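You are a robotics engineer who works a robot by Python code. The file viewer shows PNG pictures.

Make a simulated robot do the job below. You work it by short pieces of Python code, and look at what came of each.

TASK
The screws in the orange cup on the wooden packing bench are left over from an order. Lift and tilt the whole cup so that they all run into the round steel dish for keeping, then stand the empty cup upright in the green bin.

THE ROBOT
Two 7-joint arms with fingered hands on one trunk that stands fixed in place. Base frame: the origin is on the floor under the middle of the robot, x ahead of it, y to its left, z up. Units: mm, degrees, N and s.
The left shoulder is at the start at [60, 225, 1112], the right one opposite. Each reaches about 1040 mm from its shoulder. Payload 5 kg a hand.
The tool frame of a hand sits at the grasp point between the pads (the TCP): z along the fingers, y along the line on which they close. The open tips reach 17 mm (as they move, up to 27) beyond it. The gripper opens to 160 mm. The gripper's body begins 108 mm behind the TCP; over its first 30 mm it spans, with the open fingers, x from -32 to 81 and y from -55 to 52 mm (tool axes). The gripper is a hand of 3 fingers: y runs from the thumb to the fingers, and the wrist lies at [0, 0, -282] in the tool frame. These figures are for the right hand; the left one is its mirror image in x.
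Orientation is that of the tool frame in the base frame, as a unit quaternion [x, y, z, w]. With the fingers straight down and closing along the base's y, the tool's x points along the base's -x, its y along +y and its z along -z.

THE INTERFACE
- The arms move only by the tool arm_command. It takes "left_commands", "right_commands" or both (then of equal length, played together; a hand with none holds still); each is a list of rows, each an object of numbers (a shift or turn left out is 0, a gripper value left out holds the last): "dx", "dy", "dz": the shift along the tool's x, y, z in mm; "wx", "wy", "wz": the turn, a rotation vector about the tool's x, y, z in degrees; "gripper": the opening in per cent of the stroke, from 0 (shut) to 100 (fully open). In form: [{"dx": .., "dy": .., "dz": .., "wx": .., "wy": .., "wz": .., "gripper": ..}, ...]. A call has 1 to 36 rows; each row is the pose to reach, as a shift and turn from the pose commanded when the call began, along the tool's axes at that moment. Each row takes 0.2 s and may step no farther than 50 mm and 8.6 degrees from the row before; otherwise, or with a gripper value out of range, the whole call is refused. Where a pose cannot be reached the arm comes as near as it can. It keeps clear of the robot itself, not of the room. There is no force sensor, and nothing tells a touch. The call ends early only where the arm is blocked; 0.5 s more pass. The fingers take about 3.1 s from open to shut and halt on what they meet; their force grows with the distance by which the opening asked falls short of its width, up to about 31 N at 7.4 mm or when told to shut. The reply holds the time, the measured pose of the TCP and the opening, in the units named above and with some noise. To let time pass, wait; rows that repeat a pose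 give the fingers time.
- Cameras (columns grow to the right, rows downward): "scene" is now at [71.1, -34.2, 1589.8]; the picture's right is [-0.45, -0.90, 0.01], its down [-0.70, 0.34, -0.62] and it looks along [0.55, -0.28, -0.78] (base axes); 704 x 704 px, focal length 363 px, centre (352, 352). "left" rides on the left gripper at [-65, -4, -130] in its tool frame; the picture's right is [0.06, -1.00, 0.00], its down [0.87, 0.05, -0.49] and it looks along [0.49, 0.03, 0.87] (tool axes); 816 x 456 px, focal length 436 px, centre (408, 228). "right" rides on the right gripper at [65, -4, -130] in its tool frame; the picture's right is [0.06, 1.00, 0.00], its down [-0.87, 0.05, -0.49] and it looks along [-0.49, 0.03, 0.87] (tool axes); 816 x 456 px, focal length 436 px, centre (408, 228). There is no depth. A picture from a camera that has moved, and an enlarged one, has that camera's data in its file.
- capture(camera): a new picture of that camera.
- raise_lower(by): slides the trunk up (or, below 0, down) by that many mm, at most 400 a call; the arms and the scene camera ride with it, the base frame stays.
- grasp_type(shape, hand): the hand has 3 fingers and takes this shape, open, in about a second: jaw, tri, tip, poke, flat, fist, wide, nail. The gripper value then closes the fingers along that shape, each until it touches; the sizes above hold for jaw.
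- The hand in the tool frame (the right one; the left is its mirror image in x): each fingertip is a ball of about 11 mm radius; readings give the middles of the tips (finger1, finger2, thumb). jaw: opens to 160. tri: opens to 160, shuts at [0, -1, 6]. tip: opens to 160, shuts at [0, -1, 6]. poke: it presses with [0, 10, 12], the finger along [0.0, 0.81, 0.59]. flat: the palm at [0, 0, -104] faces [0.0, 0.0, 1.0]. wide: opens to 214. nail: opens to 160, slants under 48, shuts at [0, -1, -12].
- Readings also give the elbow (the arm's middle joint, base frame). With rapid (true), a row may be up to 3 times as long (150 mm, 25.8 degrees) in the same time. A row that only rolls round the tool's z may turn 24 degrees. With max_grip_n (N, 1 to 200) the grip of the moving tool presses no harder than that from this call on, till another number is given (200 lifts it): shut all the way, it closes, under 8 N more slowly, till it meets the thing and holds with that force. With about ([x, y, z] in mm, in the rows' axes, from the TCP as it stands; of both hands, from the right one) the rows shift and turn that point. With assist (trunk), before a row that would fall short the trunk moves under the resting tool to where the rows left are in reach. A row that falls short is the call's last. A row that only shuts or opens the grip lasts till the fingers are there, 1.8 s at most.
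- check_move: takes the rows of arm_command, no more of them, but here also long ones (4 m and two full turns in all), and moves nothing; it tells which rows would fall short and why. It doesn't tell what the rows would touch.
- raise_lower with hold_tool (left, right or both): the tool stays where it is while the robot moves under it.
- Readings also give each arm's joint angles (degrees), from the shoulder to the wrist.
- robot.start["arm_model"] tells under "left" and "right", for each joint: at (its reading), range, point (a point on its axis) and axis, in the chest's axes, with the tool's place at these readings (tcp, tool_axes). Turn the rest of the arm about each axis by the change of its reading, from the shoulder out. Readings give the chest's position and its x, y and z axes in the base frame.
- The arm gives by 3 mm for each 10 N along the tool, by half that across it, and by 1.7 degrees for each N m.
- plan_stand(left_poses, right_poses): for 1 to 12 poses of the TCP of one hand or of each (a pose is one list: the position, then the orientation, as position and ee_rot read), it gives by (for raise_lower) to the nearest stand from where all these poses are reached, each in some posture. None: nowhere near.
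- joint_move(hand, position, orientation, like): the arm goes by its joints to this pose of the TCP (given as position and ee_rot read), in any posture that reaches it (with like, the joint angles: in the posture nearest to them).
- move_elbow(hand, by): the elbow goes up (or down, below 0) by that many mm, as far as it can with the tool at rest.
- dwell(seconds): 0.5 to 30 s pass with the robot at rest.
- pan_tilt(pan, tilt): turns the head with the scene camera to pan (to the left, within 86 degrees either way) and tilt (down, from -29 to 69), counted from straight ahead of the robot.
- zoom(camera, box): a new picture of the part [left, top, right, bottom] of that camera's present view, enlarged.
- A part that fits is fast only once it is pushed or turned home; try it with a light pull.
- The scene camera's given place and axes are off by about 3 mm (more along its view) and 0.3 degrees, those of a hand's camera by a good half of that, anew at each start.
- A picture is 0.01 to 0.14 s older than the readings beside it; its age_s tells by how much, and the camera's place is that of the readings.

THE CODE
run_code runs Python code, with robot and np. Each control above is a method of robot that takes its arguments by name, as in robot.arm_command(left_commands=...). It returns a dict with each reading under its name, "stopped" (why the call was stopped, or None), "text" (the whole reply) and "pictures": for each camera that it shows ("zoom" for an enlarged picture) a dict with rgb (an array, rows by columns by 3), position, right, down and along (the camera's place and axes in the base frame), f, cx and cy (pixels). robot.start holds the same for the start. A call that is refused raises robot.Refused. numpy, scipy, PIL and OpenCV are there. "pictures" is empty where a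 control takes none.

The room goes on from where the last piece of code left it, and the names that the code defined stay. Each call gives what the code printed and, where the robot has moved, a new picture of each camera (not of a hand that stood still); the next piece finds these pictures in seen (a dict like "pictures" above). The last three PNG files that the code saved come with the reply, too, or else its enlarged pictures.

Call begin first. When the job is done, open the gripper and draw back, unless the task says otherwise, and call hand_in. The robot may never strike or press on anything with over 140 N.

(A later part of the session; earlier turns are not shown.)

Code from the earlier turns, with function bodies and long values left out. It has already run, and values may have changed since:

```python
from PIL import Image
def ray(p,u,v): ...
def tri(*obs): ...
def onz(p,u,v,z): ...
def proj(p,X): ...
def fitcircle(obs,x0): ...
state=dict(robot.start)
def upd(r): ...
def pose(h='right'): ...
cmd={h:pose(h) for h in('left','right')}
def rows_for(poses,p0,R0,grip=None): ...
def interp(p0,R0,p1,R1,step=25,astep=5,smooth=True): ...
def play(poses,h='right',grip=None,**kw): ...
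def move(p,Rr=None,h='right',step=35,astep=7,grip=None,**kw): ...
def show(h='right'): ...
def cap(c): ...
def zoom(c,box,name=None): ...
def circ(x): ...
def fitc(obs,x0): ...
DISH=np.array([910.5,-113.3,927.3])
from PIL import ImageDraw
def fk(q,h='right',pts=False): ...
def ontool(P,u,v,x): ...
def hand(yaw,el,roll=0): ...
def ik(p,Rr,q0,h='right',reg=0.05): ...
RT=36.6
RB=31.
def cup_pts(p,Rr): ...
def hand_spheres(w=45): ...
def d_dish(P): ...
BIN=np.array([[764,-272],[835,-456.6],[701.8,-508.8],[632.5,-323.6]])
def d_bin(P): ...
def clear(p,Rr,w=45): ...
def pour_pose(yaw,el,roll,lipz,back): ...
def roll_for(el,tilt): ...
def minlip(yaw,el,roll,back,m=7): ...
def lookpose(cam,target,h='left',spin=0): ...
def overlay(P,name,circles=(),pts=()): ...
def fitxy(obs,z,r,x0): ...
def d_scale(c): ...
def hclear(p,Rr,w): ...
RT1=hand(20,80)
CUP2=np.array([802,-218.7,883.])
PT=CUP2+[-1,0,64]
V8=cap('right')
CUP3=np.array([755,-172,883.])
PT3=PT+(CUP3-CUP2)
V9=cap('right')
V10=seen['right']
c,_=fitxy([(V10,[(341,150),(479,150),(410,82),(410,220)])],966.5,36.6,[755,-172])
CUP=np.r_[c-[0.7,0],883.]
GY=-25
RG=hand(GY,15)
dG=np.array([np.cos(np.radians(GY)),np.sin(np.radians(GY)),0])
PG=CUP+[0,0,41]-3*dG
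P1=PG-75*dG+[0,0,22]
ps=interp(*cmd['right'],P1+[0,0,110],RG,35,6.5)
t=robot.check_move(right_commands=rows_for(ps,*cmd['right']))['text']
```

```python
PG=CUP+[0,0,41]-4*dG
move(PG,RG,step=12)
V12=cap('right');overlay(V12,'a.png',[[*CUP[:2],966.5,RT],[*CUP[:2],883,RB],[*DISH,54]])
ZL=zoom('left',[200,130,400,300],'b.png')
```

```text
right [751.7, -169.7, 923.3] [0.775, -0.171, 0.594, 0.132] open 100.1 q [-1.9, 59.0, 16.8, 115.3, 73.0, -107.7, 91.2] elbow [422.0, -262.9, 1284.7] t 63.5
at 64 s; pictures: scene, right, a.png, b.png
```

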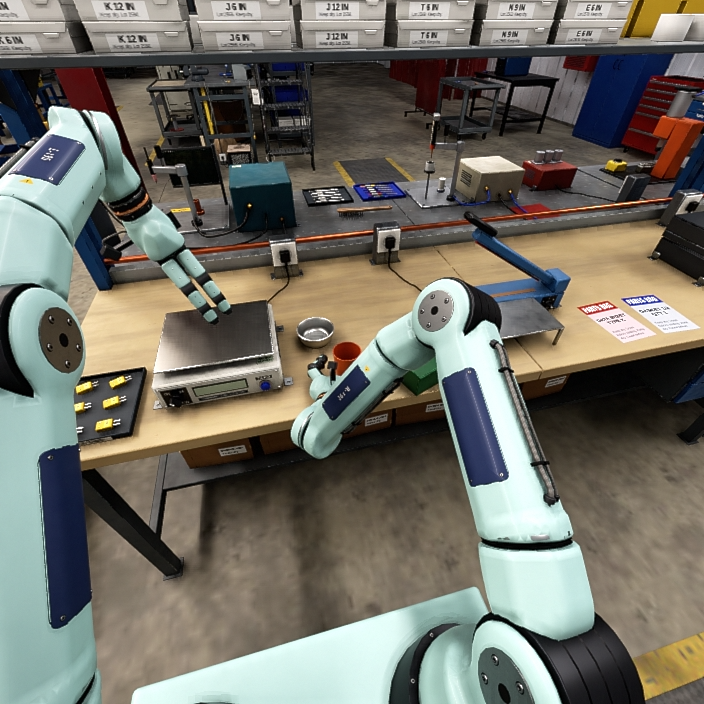

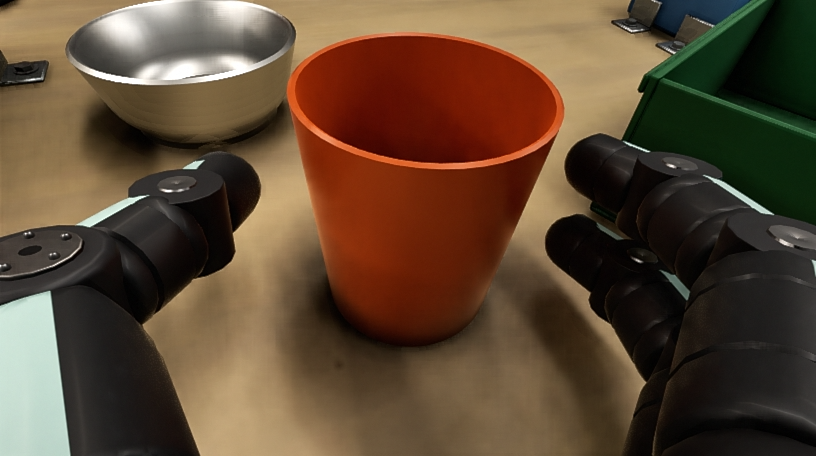

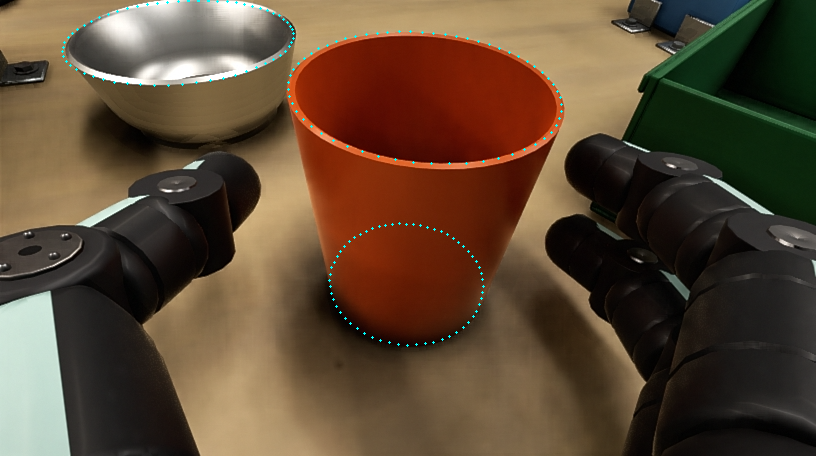

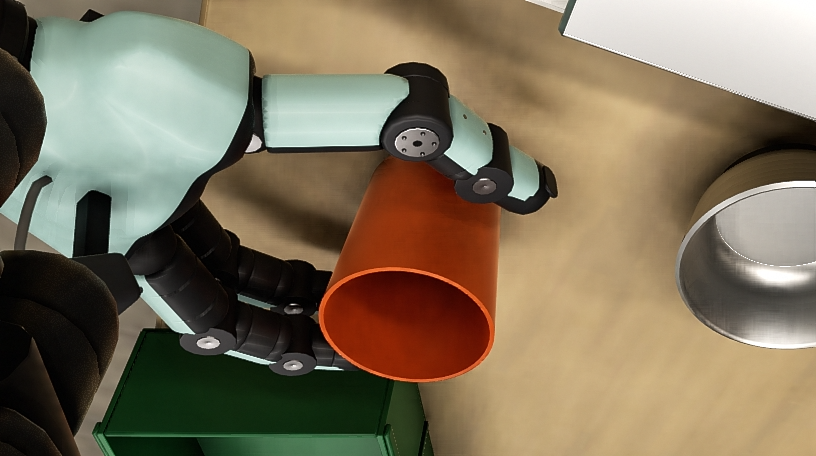

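```python
play([cmd['right']]*2,grip=48)
play([cmd['right']]*6,grip=0,max_grip_n=14)
show();print(state['right_fingertips'])
pg,rg=pose();cb_t=rg.inv().apply(CUP-pg);ca_t=rg.inv().apply([0,0,1]);H=83.5
V13=cap('right');Image.fromarray(V13['rgb']).save('a.png')
move(PG+[0,0,25],RG,step=7)
def cupover(P,name):
    p,Rr=pose();c=cup_pts(p,Rr)
    im=Image.fromarray(P['rgb']);d=ImageDraw.Draw(im)
    for u,v in proj(P,np.r_[c[:72:2],c[-72::2]]): d.ellipse([u-1,v-1,u+1,v+1],fill='cyan')
    for u,v in proj(P,circ([*DISH,54])[::30]): d.ellipse([u-1,v-1,u+1,v+1],fill='magenta')
    im.save(name)
V14=cap('right');cupover(V14,'b.png')
cupover(zoom('left',[200,130,400,300]),'c.png')
```

```text
right [751.6, -169.3, 923.5] [0.776, -0.171, 0.593, 0.132] open 61.7 q [-1.9, 59.0, 16.8, 115.4, 72.9, -107.7, 91.2] elbow [422.0, -262.9, 1284.7] t 67.5
[[15.2, 41.8, 6.0], [-14.7, 40.7, 5.5], [-0.1, -43.2, 5.5]]
right [753.9, -170.5, 949.0] [0.776, -0.17, 0.593, 0.131] open 61.7 q [-2.4, 55.7, 17.6, 116.5, 73.9, -106.0, 88.9] elbow [411.8, -266.4, 1307.0] t 69.6
at 70 s; pictures: scene, right, a.png, b.png, c.png
```

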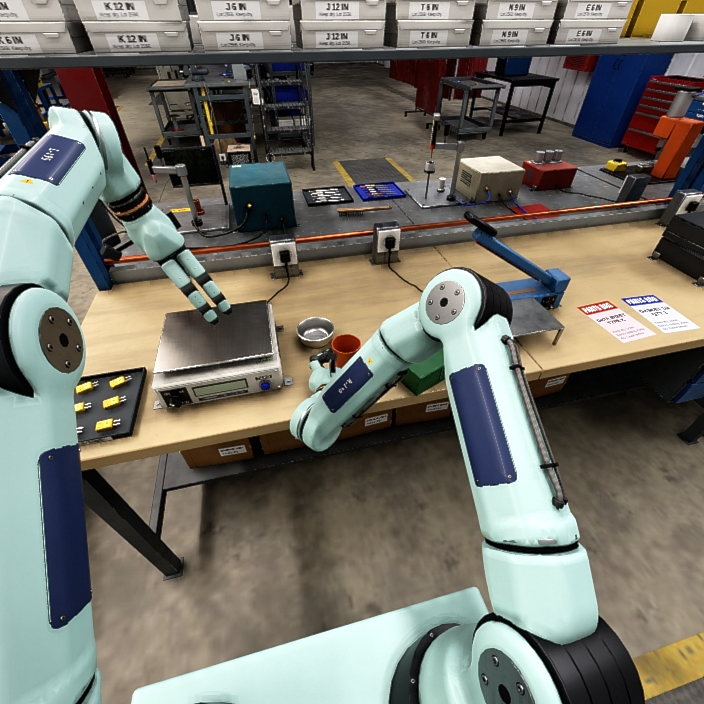

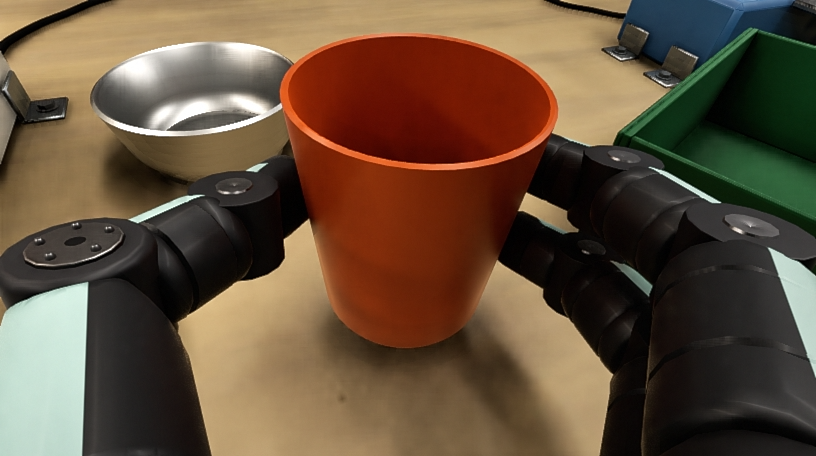

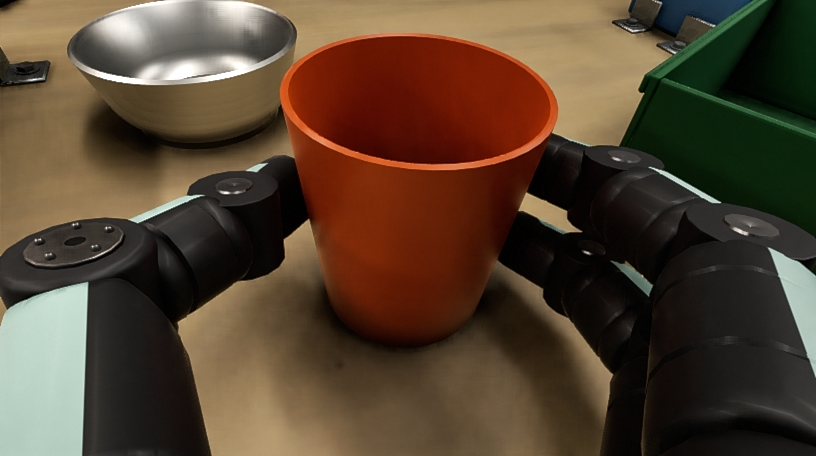

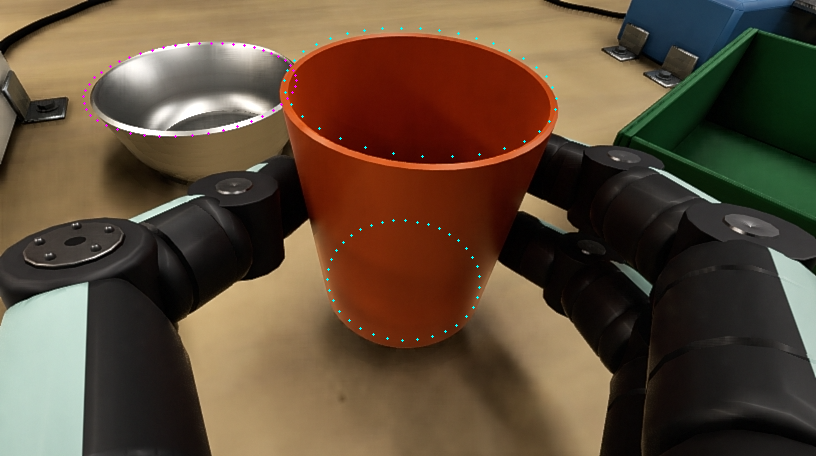

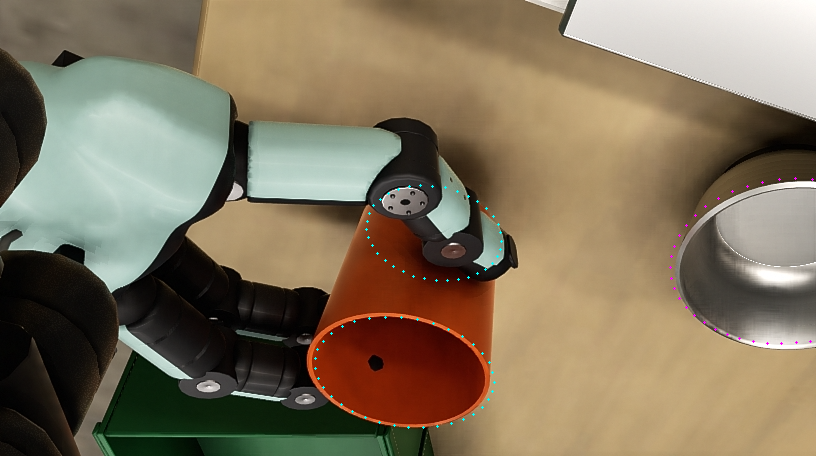

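```python
from scipy.interpolate import PchipInterpolator as PI
DISH=np.array([911.5,-114.5,927.3])
cb_t=cb_t+np.array([-0.5,0,-1.5])
T_=[20,40,55,70,80,90,100,110,120,130,138]
fel=PI(T_,[18,25,30,35,38,40,38,33,27,20,16])
flz=PI(T_,[1025,1000,980,962,950,940,934,929,925,924,924])
fyw=PI(T_,[-25,-25,-25,-25,-24,-22,-20,-17,-14,-12,-11])
fbk=PI(T_,[40,30,24,20,19,18,18,18,18,17,16])
def PP(t):
    el=float(fel(t));p,Rr,tl,az=pour_pose(float(fyw(t)),el,roll_for(el,t),float(flz(t)),float(fbk(t)));return p,Rr
q=np.array(state['right_joint angles'])
for t in T_:
    p,Rr=PP(t);q,e=ik(p,Rr,q);c=clear(p,Rr,42)
    print(t,p,{k:round(v) for k,v in c.items()},hclear(p,Rr,42),q,round(e))
p20,R20=PP(20)
pa=interp(*cmd['right'],PG+[0,0,75],RG,20,4)
pb=interp(*pa[-1],p20,R20,20,4)
print('transit',[round(min(clear(p,Rr,42).values())) for p,Rr in pa+pb])
allp=[pa[-1],(p20,R20)]+[PP(t) for t in range(24,139,4)]
print(robot.check_move(right_commands=rows_for(allp,*cmd['right']))['text'])
```

```text
20 [ 864.1 -189.5  997. ] {'cup_dish': 29, 'cup_tab': 65, 'cup_bin': 90, 'h_dish': 41, 'h_tab': 85, 'h_bin': 68} [41.3 68.1 74.7 85.3] [ -1.   53.5  18.3  98.   69.4 -82.   42.5] 0
40 [ 864.1 -186.1  990.8] {'cup_dish': 33, 'cup_tab': 57, 'cup_bin': 88, 'h_dish': 22, 'h_tab': 66, 'h_bin': 94} [21.9 93.8 78.8 65.9] [ -1.5  51.8  18.7  95.7  75.2 -74.3  12.9] 0
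55 [ 871.8 -184.6  985.8] {'cup_dish': 30, 'cup_tab': 54, 'cup_bin': 94, 'h_dish': 13, 'h_tab': 54, 'h_bin': 117} [ 12.8 116.6  84.8  54.5] [ -1.3  51.8  19.4  91.8  80.3 -69.2 -12. ] 0
70 [ 883.1 -182.   982.6] {'cup_dish': 24, 'cup_tab': 56, 'cup_bin': 104, 'h_dish': 10, 'h_tab': 49, 'h_bin': 131} [ 10.2 131.4  86.5  48.9] [ -0.5  52.8  21.2  86.2  86.9 -65.9 -39.8] 0
80 [ 893.5 -180.   979.8] {'cup_dish': 19, 'cup_tab': 58, 'cup_bin': 113, 'h_dish': 10, 'h_tab': 47, 'h_bin': 120} [  9.6 119.9  77.7  47. ] [  0.5  54.   22.9  82.2  90.6 -63.8 -60.2] 0
90 [ 906.1 -175.3  978.1] {'cup_dish': 15, 'cup_tab': 57, 'cup_bin': 129, 'h_dish': 10, 'h_tab': 48, 'h_bin': 109} [ 10.1 108.6  69.4  48.1] [  1.5  55.4  24.8  78.3  92.9 -61.9 -81.3] 0
100 [ 916.1 -168.   979.1] {'cup_dish': 15, 'cup_tab': 51, 'cup_bin': 147, 'h_dish': 12, 'h_tab': 51, 'h_bin': 102} [ 11.8 102.5  59.5  50.9] [  1.4  56.2  24.6  77.9  89.2 -60.2 -93.9] 0
110 [ 922.2 -158.6  979.6] {'cup_dish': 15, 'cup_tab': 46, 'cup_bin': 163, 'h_dish': 13, 'h_tab': 52, 'h_bin': 101} [ 12.6 100.8  50.9  52.5] [  1.2  56.3  23.2  81.1  79.1 -58.4 -97.8] 0
120 [ 924.  -148.5  979.6] {'cup_dish': 17, 'cup_tab': 42, 'cup_bin': 173, 'h_dish': 14, 'h_tab': 54, 'h_bin': 102} [ 13.6 101.7  48.2  54.2] [  1.2  56.6  21.7  85.2  67.1 -59.  -97.1] 0
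130 [ 921.3 -138.1  980.8] {'cup_dish': 22, 'cup_tab': 41, 'cup_bin': 178, 'h_dish': 16, 'h_tab': 58, 'h_bin': 104} [ 15.8 103.7  48.6  57.6] [  1.   57.7  20.2  89.1  56.2 -64.1 -93. ] 0
138 [ 918.3 -129.5  981.6] {'cup_dish': 22, 'cup_tab': 41, 'cup_bin': 181, 'h_dish': 20, 'h_tab': 54, 'h_bin': 105} [ 19.8 105.5  38.6  54. ] [ -0.1  58.5  18.2  90.9  51.6 -67.9 -93.8] 0
transit [33, 50, 61, 64, 63, 58, 54, 51, 45, 37, 32, 30, 29]
every row is in reach
right fingertips at the last pose, as now bent (base frame): [[937.0, -90.0, 988.0], [941.0, -107.0, 1013.0], [911.0, -167.0, 960.0]]
at 70 s; pictures: scene
```

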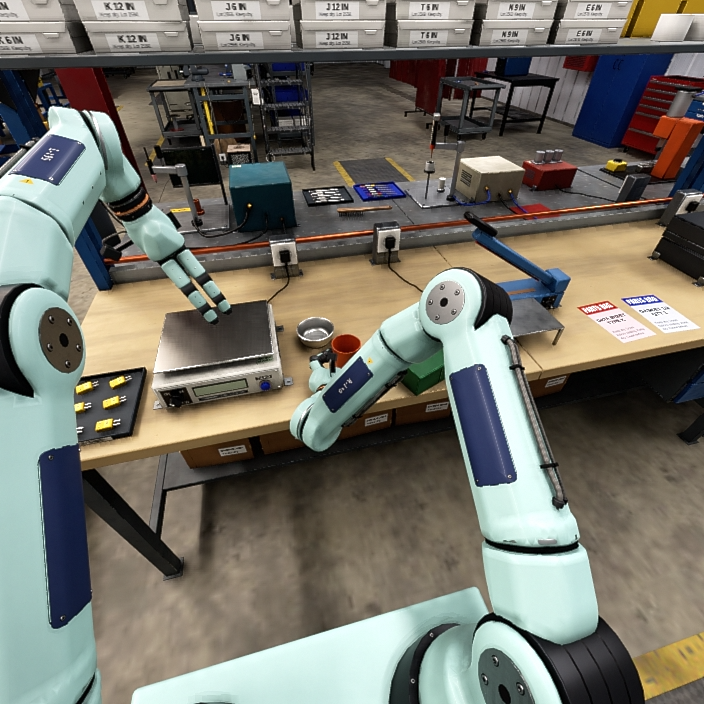

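```python
play(pa+pb);show()
def tilt(t0,t1,step):
    n=int(np.ceil(abs(t1-t0)/step));ts=np.linspace(t0,t1,n+1)[1:]
    play([PP(t) for t in ts]);show()
tilt(20,64,2.5)
cupover(zoom('left',[330,140,560,300]),'a.png')
cupover(cap('right'),'b.png')
S=zoom('scene',[270,270,400,400],'c.png')
```

```text
right [865.3, -188.9, 998.9] [0.807, -0.03, 0.544, 0.228] open 61.7 q [-0.9, 54.0, 18.4, 97.2, 68.2, -82.7, 43.5] elbow [408.5, -281.0, 1309.5] t 72.7
right [878.8, -182.1, 983.7] [0.815, 0.326, 0.326, 0.351] open 61.7 q [-2.6, 52.3, 18.0, 87.9, 83.4, -65.9, -27.2] elbow [402.4, -272.8, 1323.9] t 76.7
at 77 s; pictures: scene, right, a.png, b.png, c.png
```

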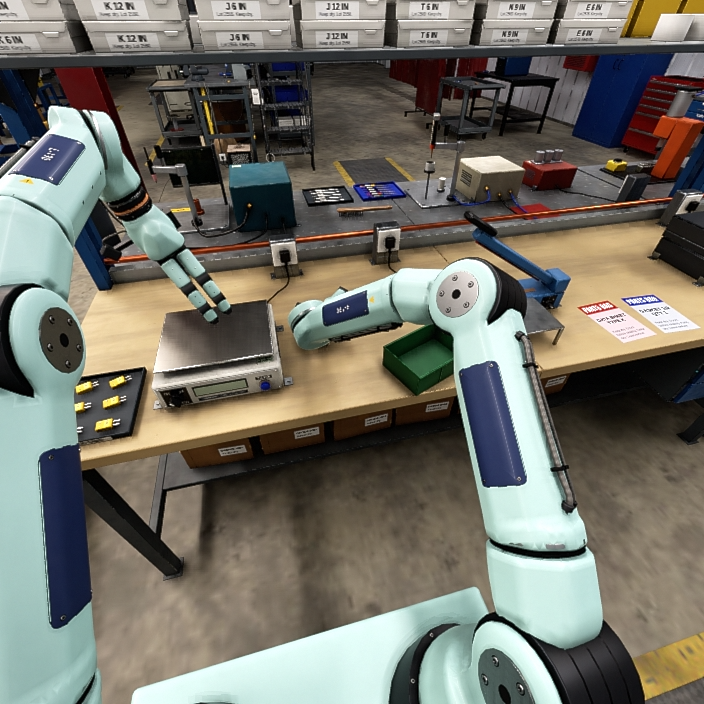

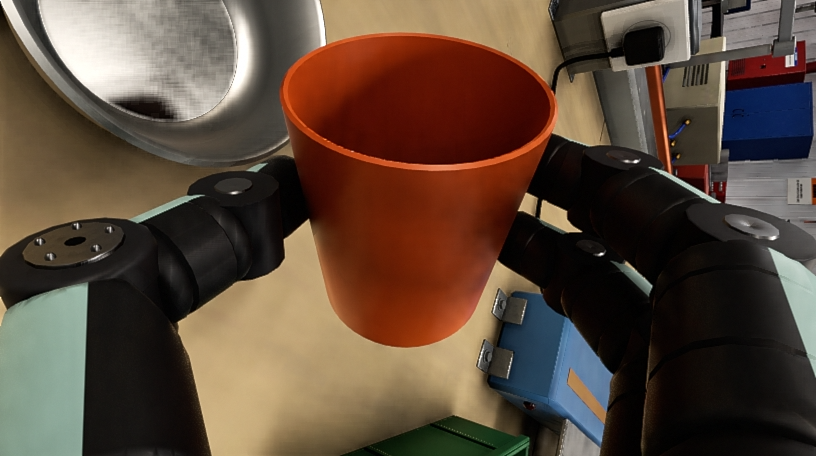

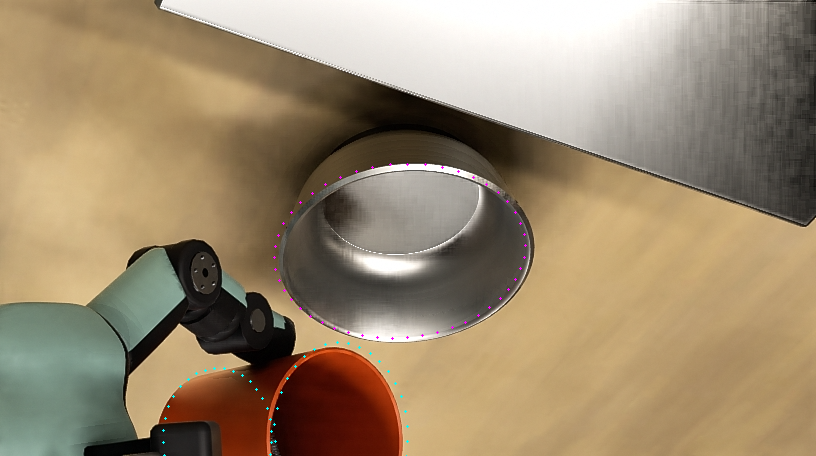

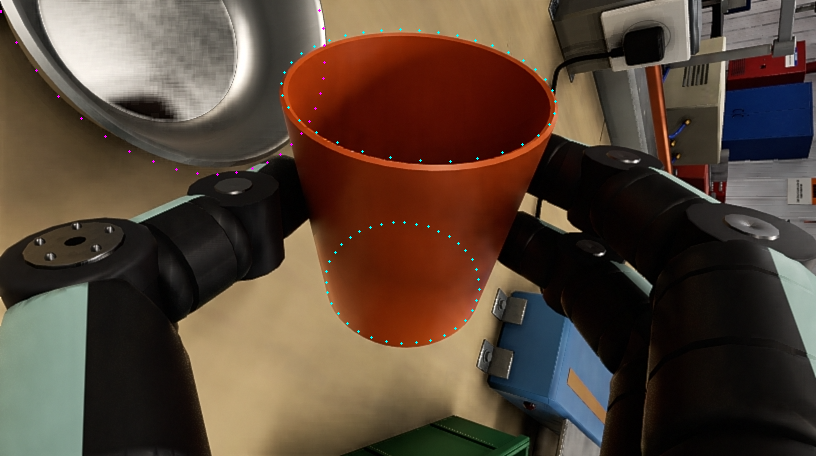

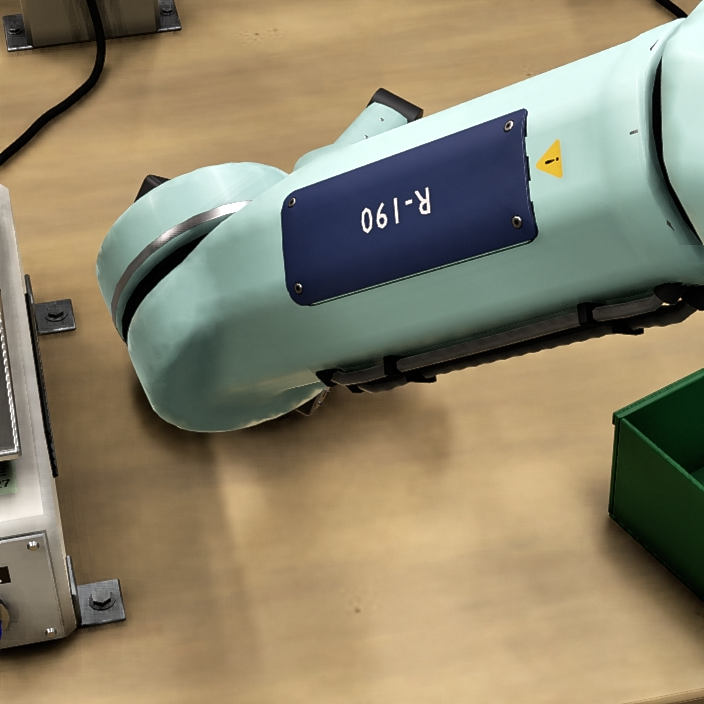

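```python
DISH=np.array([913,-114,927.3]);cb_t=cb_t+np.array([-0.8,0.3,-0.5])
tilt(64,92,1.4)
cupover(zoom('left',[330,170,560,330]),'a.png')
cupover(cap('right'),'b.png')
```

```text
right [910.7, -172.6, 976.9] [0.672, 0.606, 0.186, 0.382] open 61.7 q [-0.1, 55.7, 22.5, 76.8, 92.3, -60.1, -83.8] elbow [412.4, -274.8, 1301.2] t 81.3
at 81 s; pictures: scene, right, a.png, b.png
```

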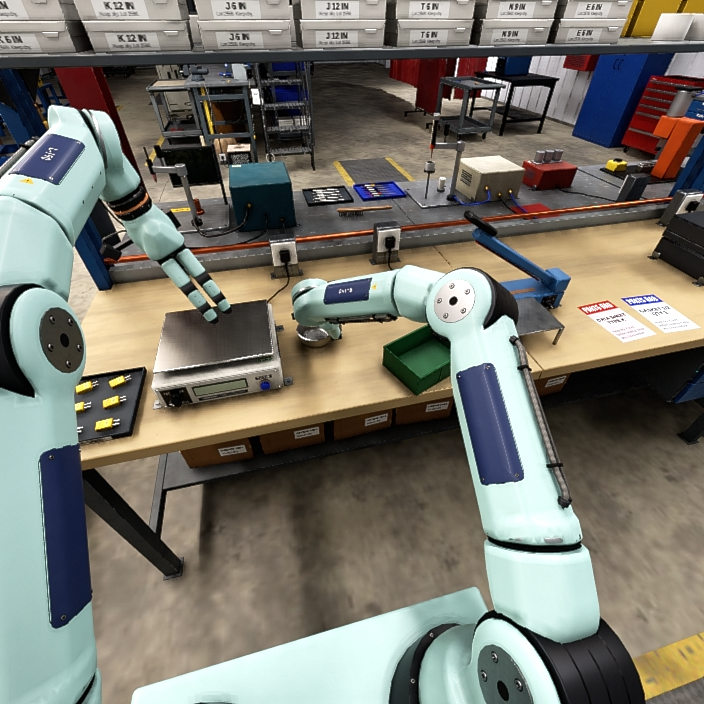

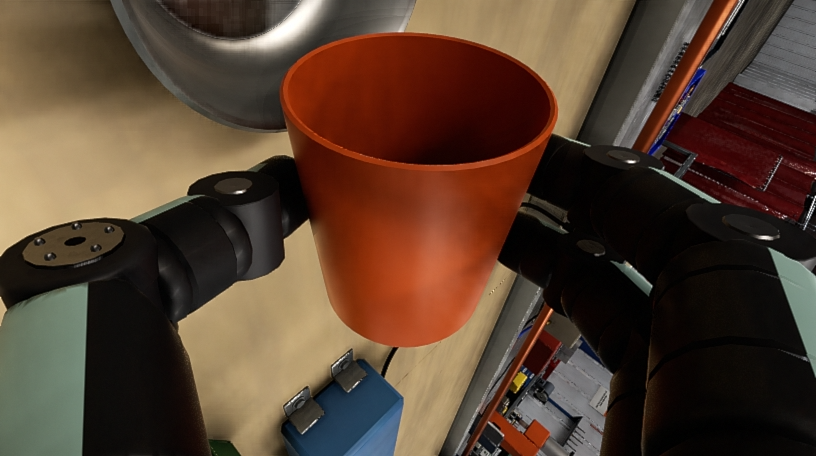

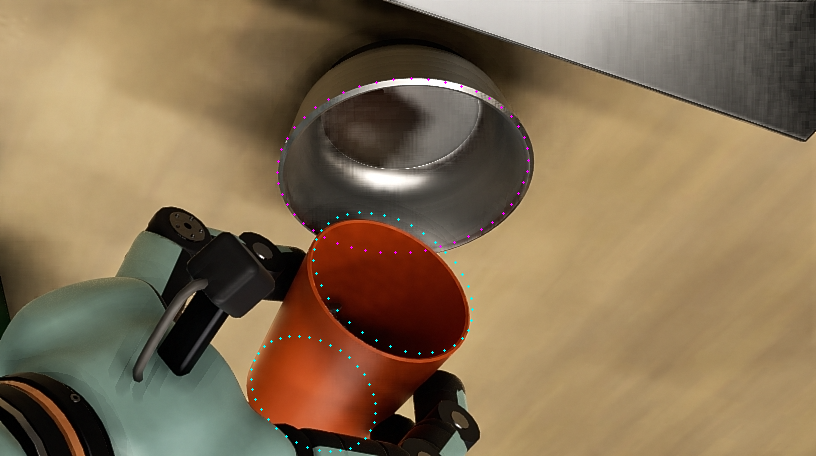

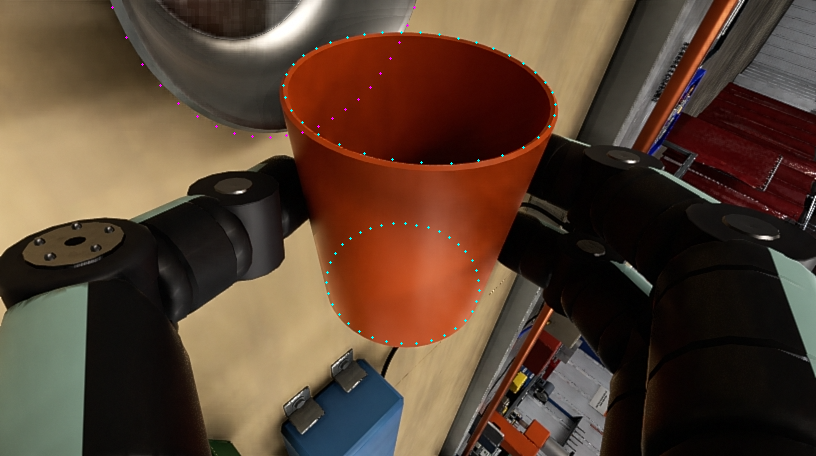

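```python
fbk=PI([20,40,55,70,80,92,98,110,120,130,138],[40,30,24,20,19,18,14,14,14,14,14])
flz=PI(T_,[1025,1000,980,962,950,940,932,927,923,922,922])
for t in(96,100,110,120,130,138):
    print(t,{k:round(v) for k,v in clear(*PP(t),42).items()})
tilt(92,108,0.7)
zoom('left',[350,180,530,310],'a.png')
```

```text
96 {'cup_dish': 14, 'cup_tab': 52, 'cup_bin': 142, 'h_dish': 7, 'h_tab': 48, 'h_bin': 108}
100 {'cup_dish': 14, 'cup_tab': 49, 'cup_bin': 149, 'h_dish': 7, 'h_tab': 48, 'h_bin': 107}
110 {'cup_dish': 15, 'cup_tab': 44, 'cup_bin': 165, 'h_dish': 8, 'h_tab': 50, 'h_bin': 105}
120 {'cup_dish': 18, 'cup_tab': 40, 'cup_bin': 175, 'h_dish': 10, 'h_tab': 51, 'h_bin': 105}
130 {'cup_dish': 22, 'cup_tab': 39, 'cup_bin': 180, 'h_dish': 12, 'h_tab': 55, 'h_bin': 106}
138 {'cup_dish': 20, 'cup_tab': 39, 'cup_bin': 182, 'h_dish': 17, 'h_tab': 51, 'h_bin': 107}
right [922.6, -154.7, 977.3] [0.523, 0.711, 0.15, 0.445] open 61.7 q [-0.3, 56.8, 21.7, 79.1, 80.3, -57.7, -96.2] elbow [415.3, -276.4, 1295.6] t 86.5
at 87 s; pictures: scene, right, a.png
```

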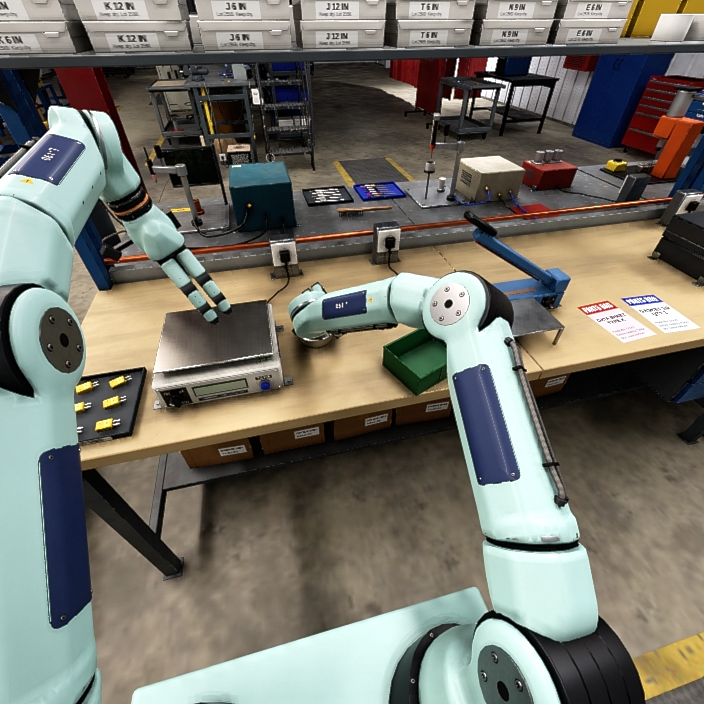

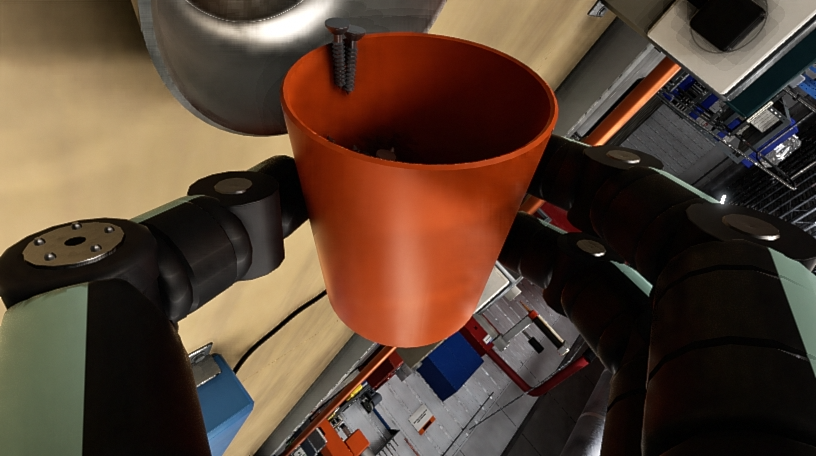

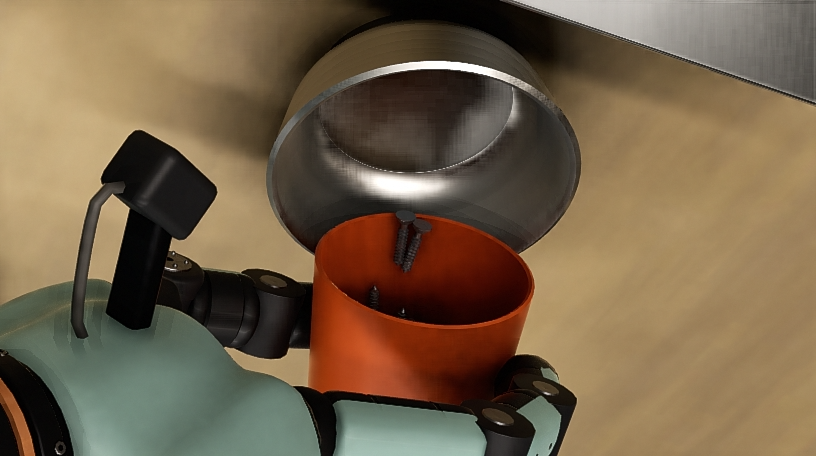

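```python
tilt(108,115,0.4)
zoom('left',[350,170,530,300],'a.png')
tilt(115,122,0.4)
zoom('left',[350,170,530,300],'b.png')
```

```text
right [925.2, -149.3, 977.5] [0.457, 0.735, 0.141, 0.48] open 61.7 q [-0.7, 56.9, 20.1, 81.9, 72.2, -57.3, -96.3] elbow [415.3, -271.5, 1296.1] t 90.9
right [925.0, -139.1, 976.8] [0.397, 0.748, 0.131, 0.515] open 61.7 q [-1.1, 57.1, 18.5, 84.6, 64.4, -58.5, -94.7] elbow [417.9, -272.1, 1292.5] t 94.9
at 95 s; pictures: scene, right, a.png, b.png
```

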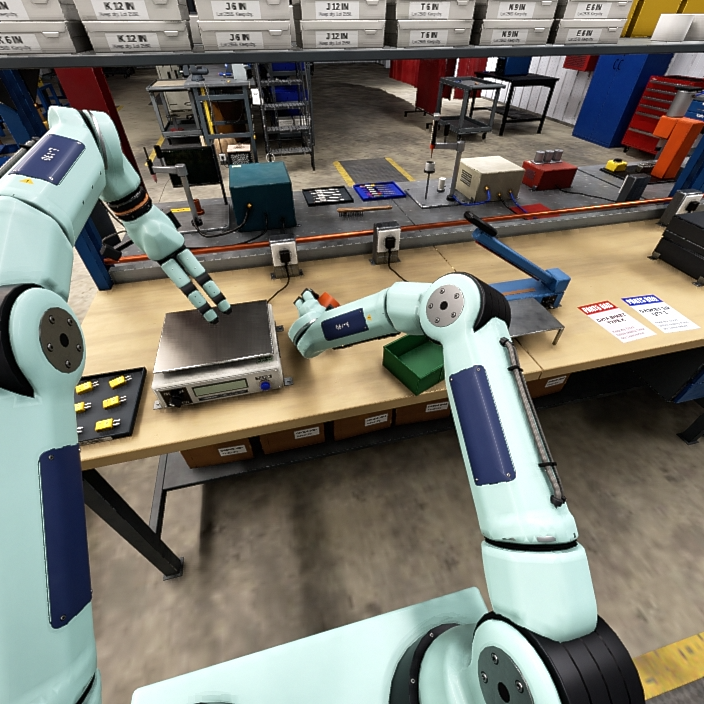

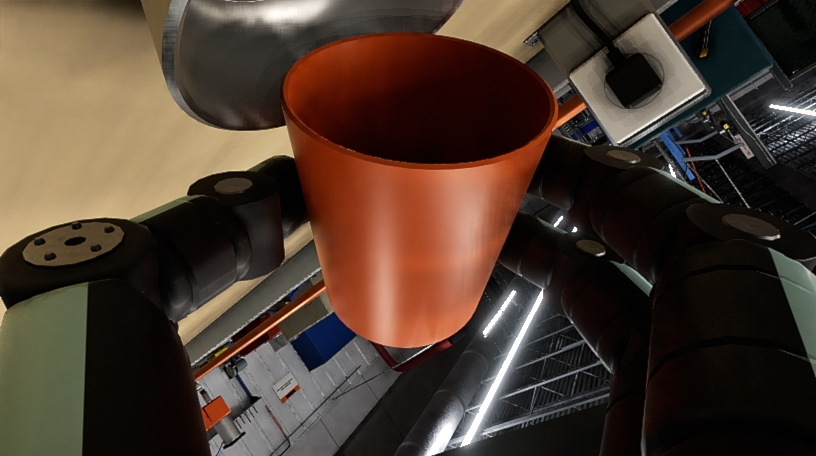

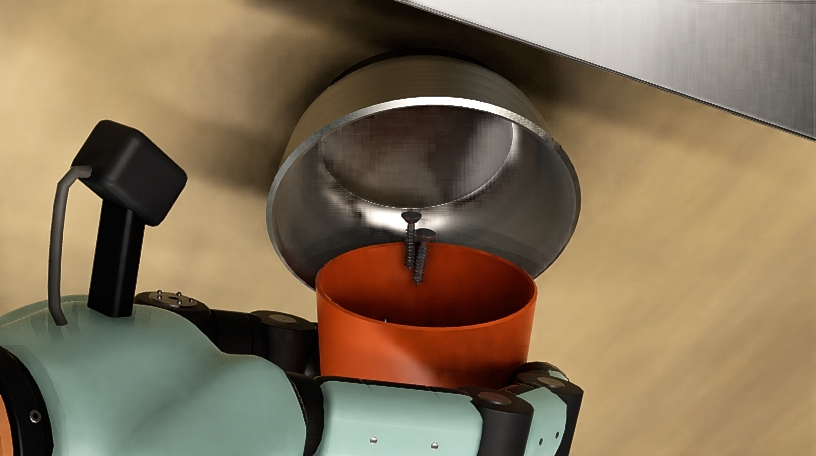

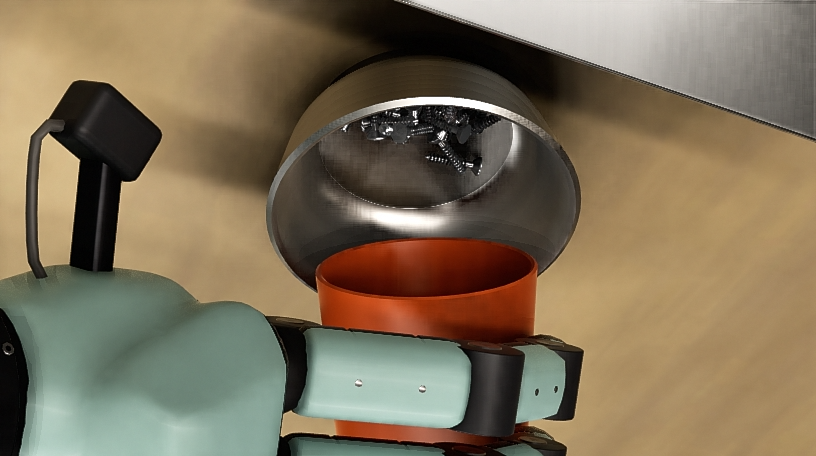

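```python
tilt(122,138,0.8)
upd(robot.dwell(seconds=1.5))
zoom('left',[350,150,530,280],'a.png')
# back, a little higher than on the way in
ts=np.linspace(138,50,33)[1:]
play([(PP(t)[0]+np.array([0,0,min(25,(138-t)*1.0)]),PP(t)[1]) for t in ts]);show()
zoom('left',[330,200,480,420],'b.png')
```

```text
right [919.8, -125.5, 978.9] [0.269, 0.751, 0.091, 0.596] open 61.7 q [-2.3, 59.0, 15.3, 89.3, 51.1, -67.3, -91.8] elbow [422.6, -260.1, 1286.4] t 99.4
right [871.8, -183.6, 1012.4] [0.833, 0.202, 0.401, 0.323] open 61.7 q [-4.8, 49.7, 15.5, 91.7, 80.1, -68.2, -4.9] elbow [389.0, -268.7, 1340.2] t 107.7
at 108 s; pictures: scene, right, a.png, b.png
```

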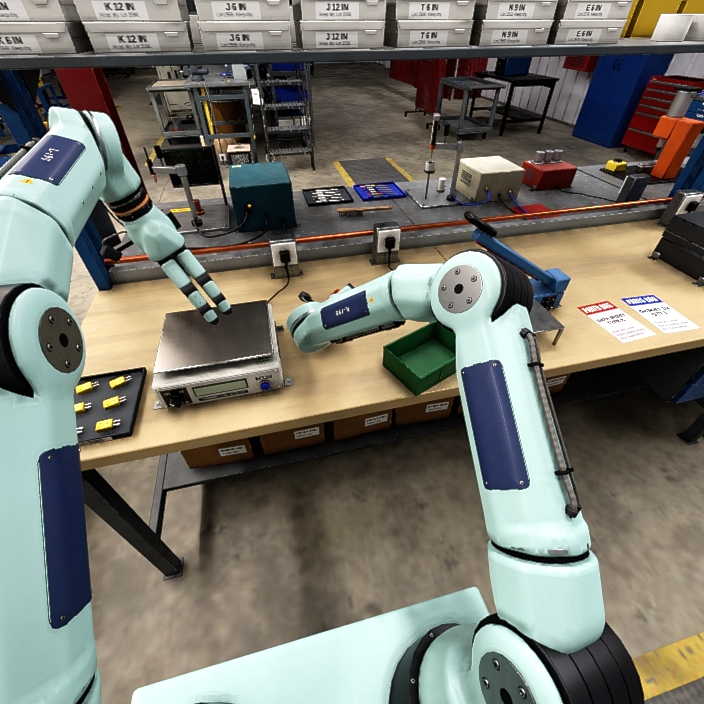

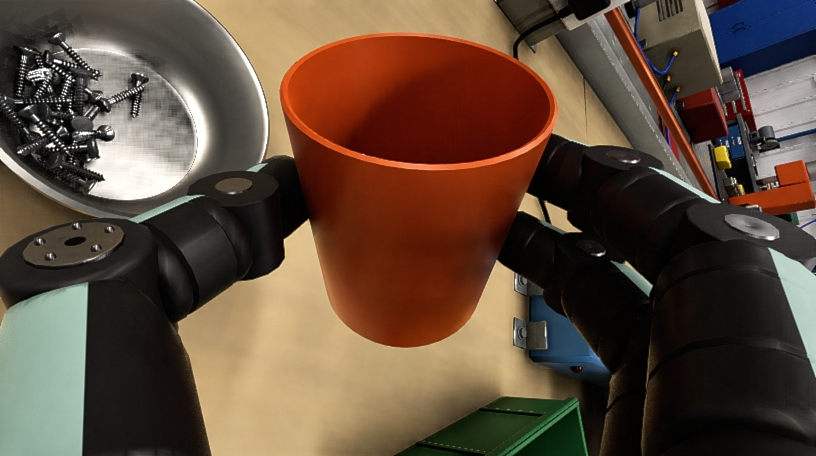

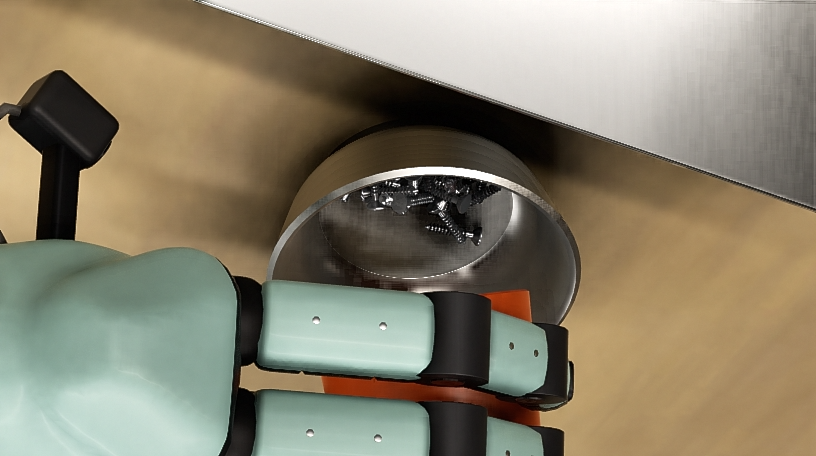

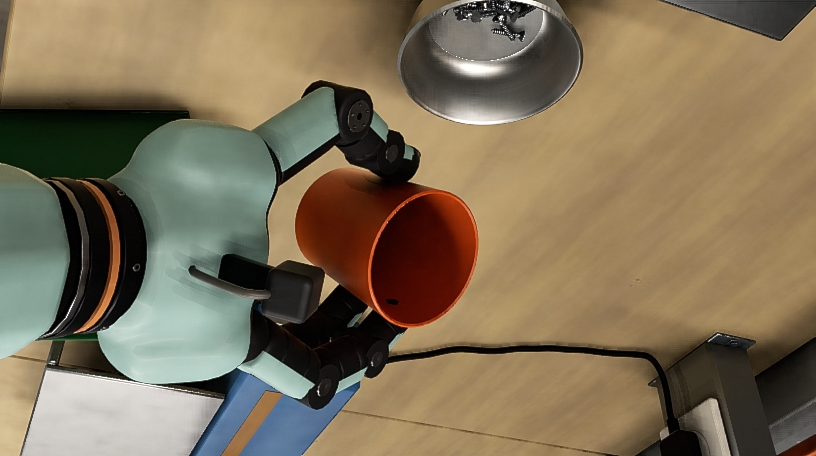

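```python
ts=np.linspace(50,20,9)[1:]
play([(PP(t)[0]+np.array([0,0,25]),PP(t)[1]) for t in ts])
move(PG+[0,0,75],RG,step=25,astep=5)
move(PG+[0,0,5],RG,step=15)
move(PG+[0,0,-0.5],RG,step=2)
V=cap('right');Image.fromarray(V['rgb']).save('a.png')
play([cmd['right']]*2,grip=46)
play([cmd['right']]*2,grip=66);show()
V=cap('right');overlay(V,'b.png',[[*CUP[:2],966.5,RT],[*CUP[:2],883,RB],[*DISH,54]])
```

```text
right [753.1, -170.0, 999.3] [0.774, -0.172, 0.594, 0.133] open 61.7 q [-6.5, 49.0, 15.7, 117.8, 76.3, -100.4, 84.9] elbow [385.6, -260.4, 1349.8] t 111.8
right [752.6, -170.2, 928.8] [0.774, -0.172, 0.594, 0.134] open 61.7 q [-5.6, 57.5, 12.7, 115.5, 73.7, -104.5, 92.0] elbow [417.3, -247.8, 1299.9] t 113.6
right [752.6, -170.0, 924.4] [0.775, -0.172, 0.594, 0.133] open 61.7 q [-5.6, 58.1, 12.5, 115.4, 73.6, -104.8, 92.6] elbow [420.7, -243.6, 1295.4] t 114.9
right [752.5, -170.0, 924.3] [0.775, -0.172, 0.594, 0.133] open 102.1 q [-5.7, 58.1, 12.5, 115.4, 73.6, -104.8, 92.6] elbow [420.7, -243.6, 1295.4] t 117.7
at 118 s; pictures: scene, right, a.png, b.png
```

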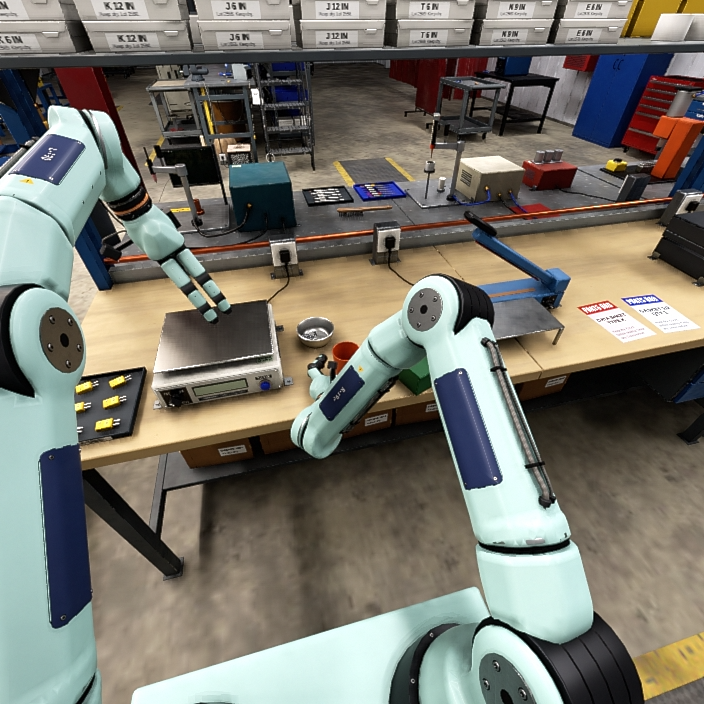

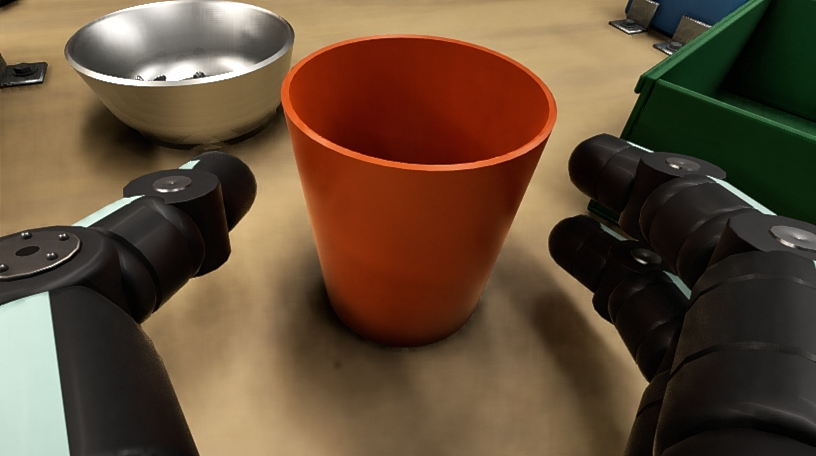

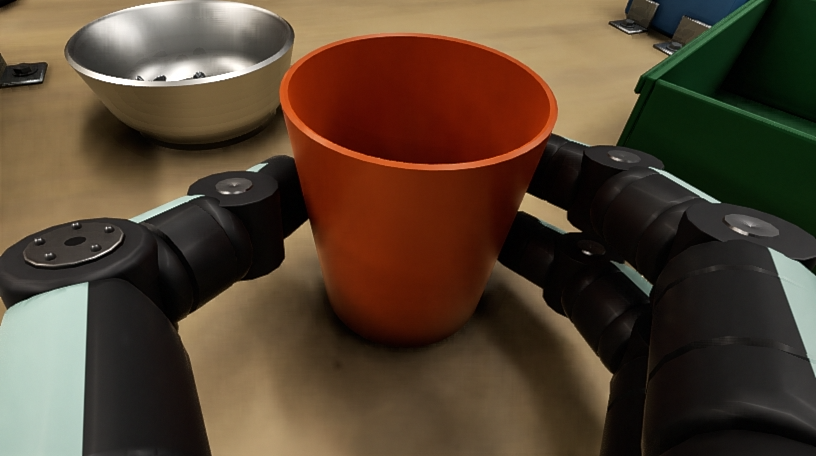

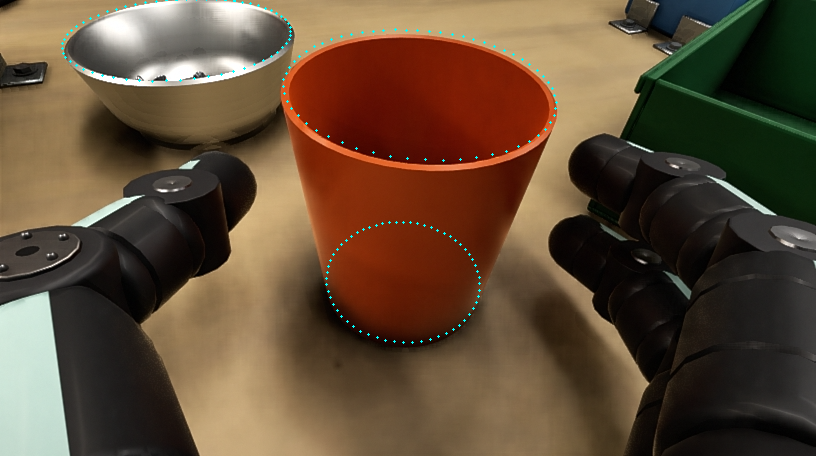

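```python
move(P1,RG,step=20)
move(P1+[0,0,115],RG,step=30)
ps=interp(*cmd['right'],CUP+[0,0,170],RT1,35,6.5)
t=robot.check_move(right_commands=rows_for(ps,*cmd['right']))['text'];print(t)
if t.startswith('every'):
    play(ps);show()
    V=cap('right');overlay(V,'a.png',[[*CUP[:2],966.5,RT]],[[*b,950] for b in BIN])
    Z=zoom('right',[320,65,500,235])
    Image.fromarray((255*(Z['rgb']/255.)**0.6).astype('uint8')).save('b.png')
```

```text
right [686.2, -139.0, 948.0] [0.775, -0.172, 0.594, 0.133] open 102.1 q [-12.5, 55.7, 12.8, 125.0, 85.4, -113.8, 102.7] elbow [403.4, -211.4, 1326.6] t 119.3
right [685.5, -137.9, 1060.1] [0.774, -0.172, 0.594, 0.134] open 102.1 q [-12.7, 40.6, 19.9, 126.9, 89.4, -106.3, 87.0] elbow [338.9, -250.0, 1401.5] t 121.0
every row is in reach
right fingertips at the last pose, as now bent (base frame): [[792.0, -225.0, 1051.0], [765.0, -235.0, 1045.0], [735.0, -110.0, 1048.0]]
right [756.7, -171.3, 1054.9] [0.981, 0.172, 0.086, -0.014] open 102.4 q [13.3, 46.5, 45.3, 69.9, 154.3, -90.4, -49.9] elbow [366.1, -351.6, 1336.6] t 125.7
at 126 s; pictures: scene, right, a.png, b.png
```

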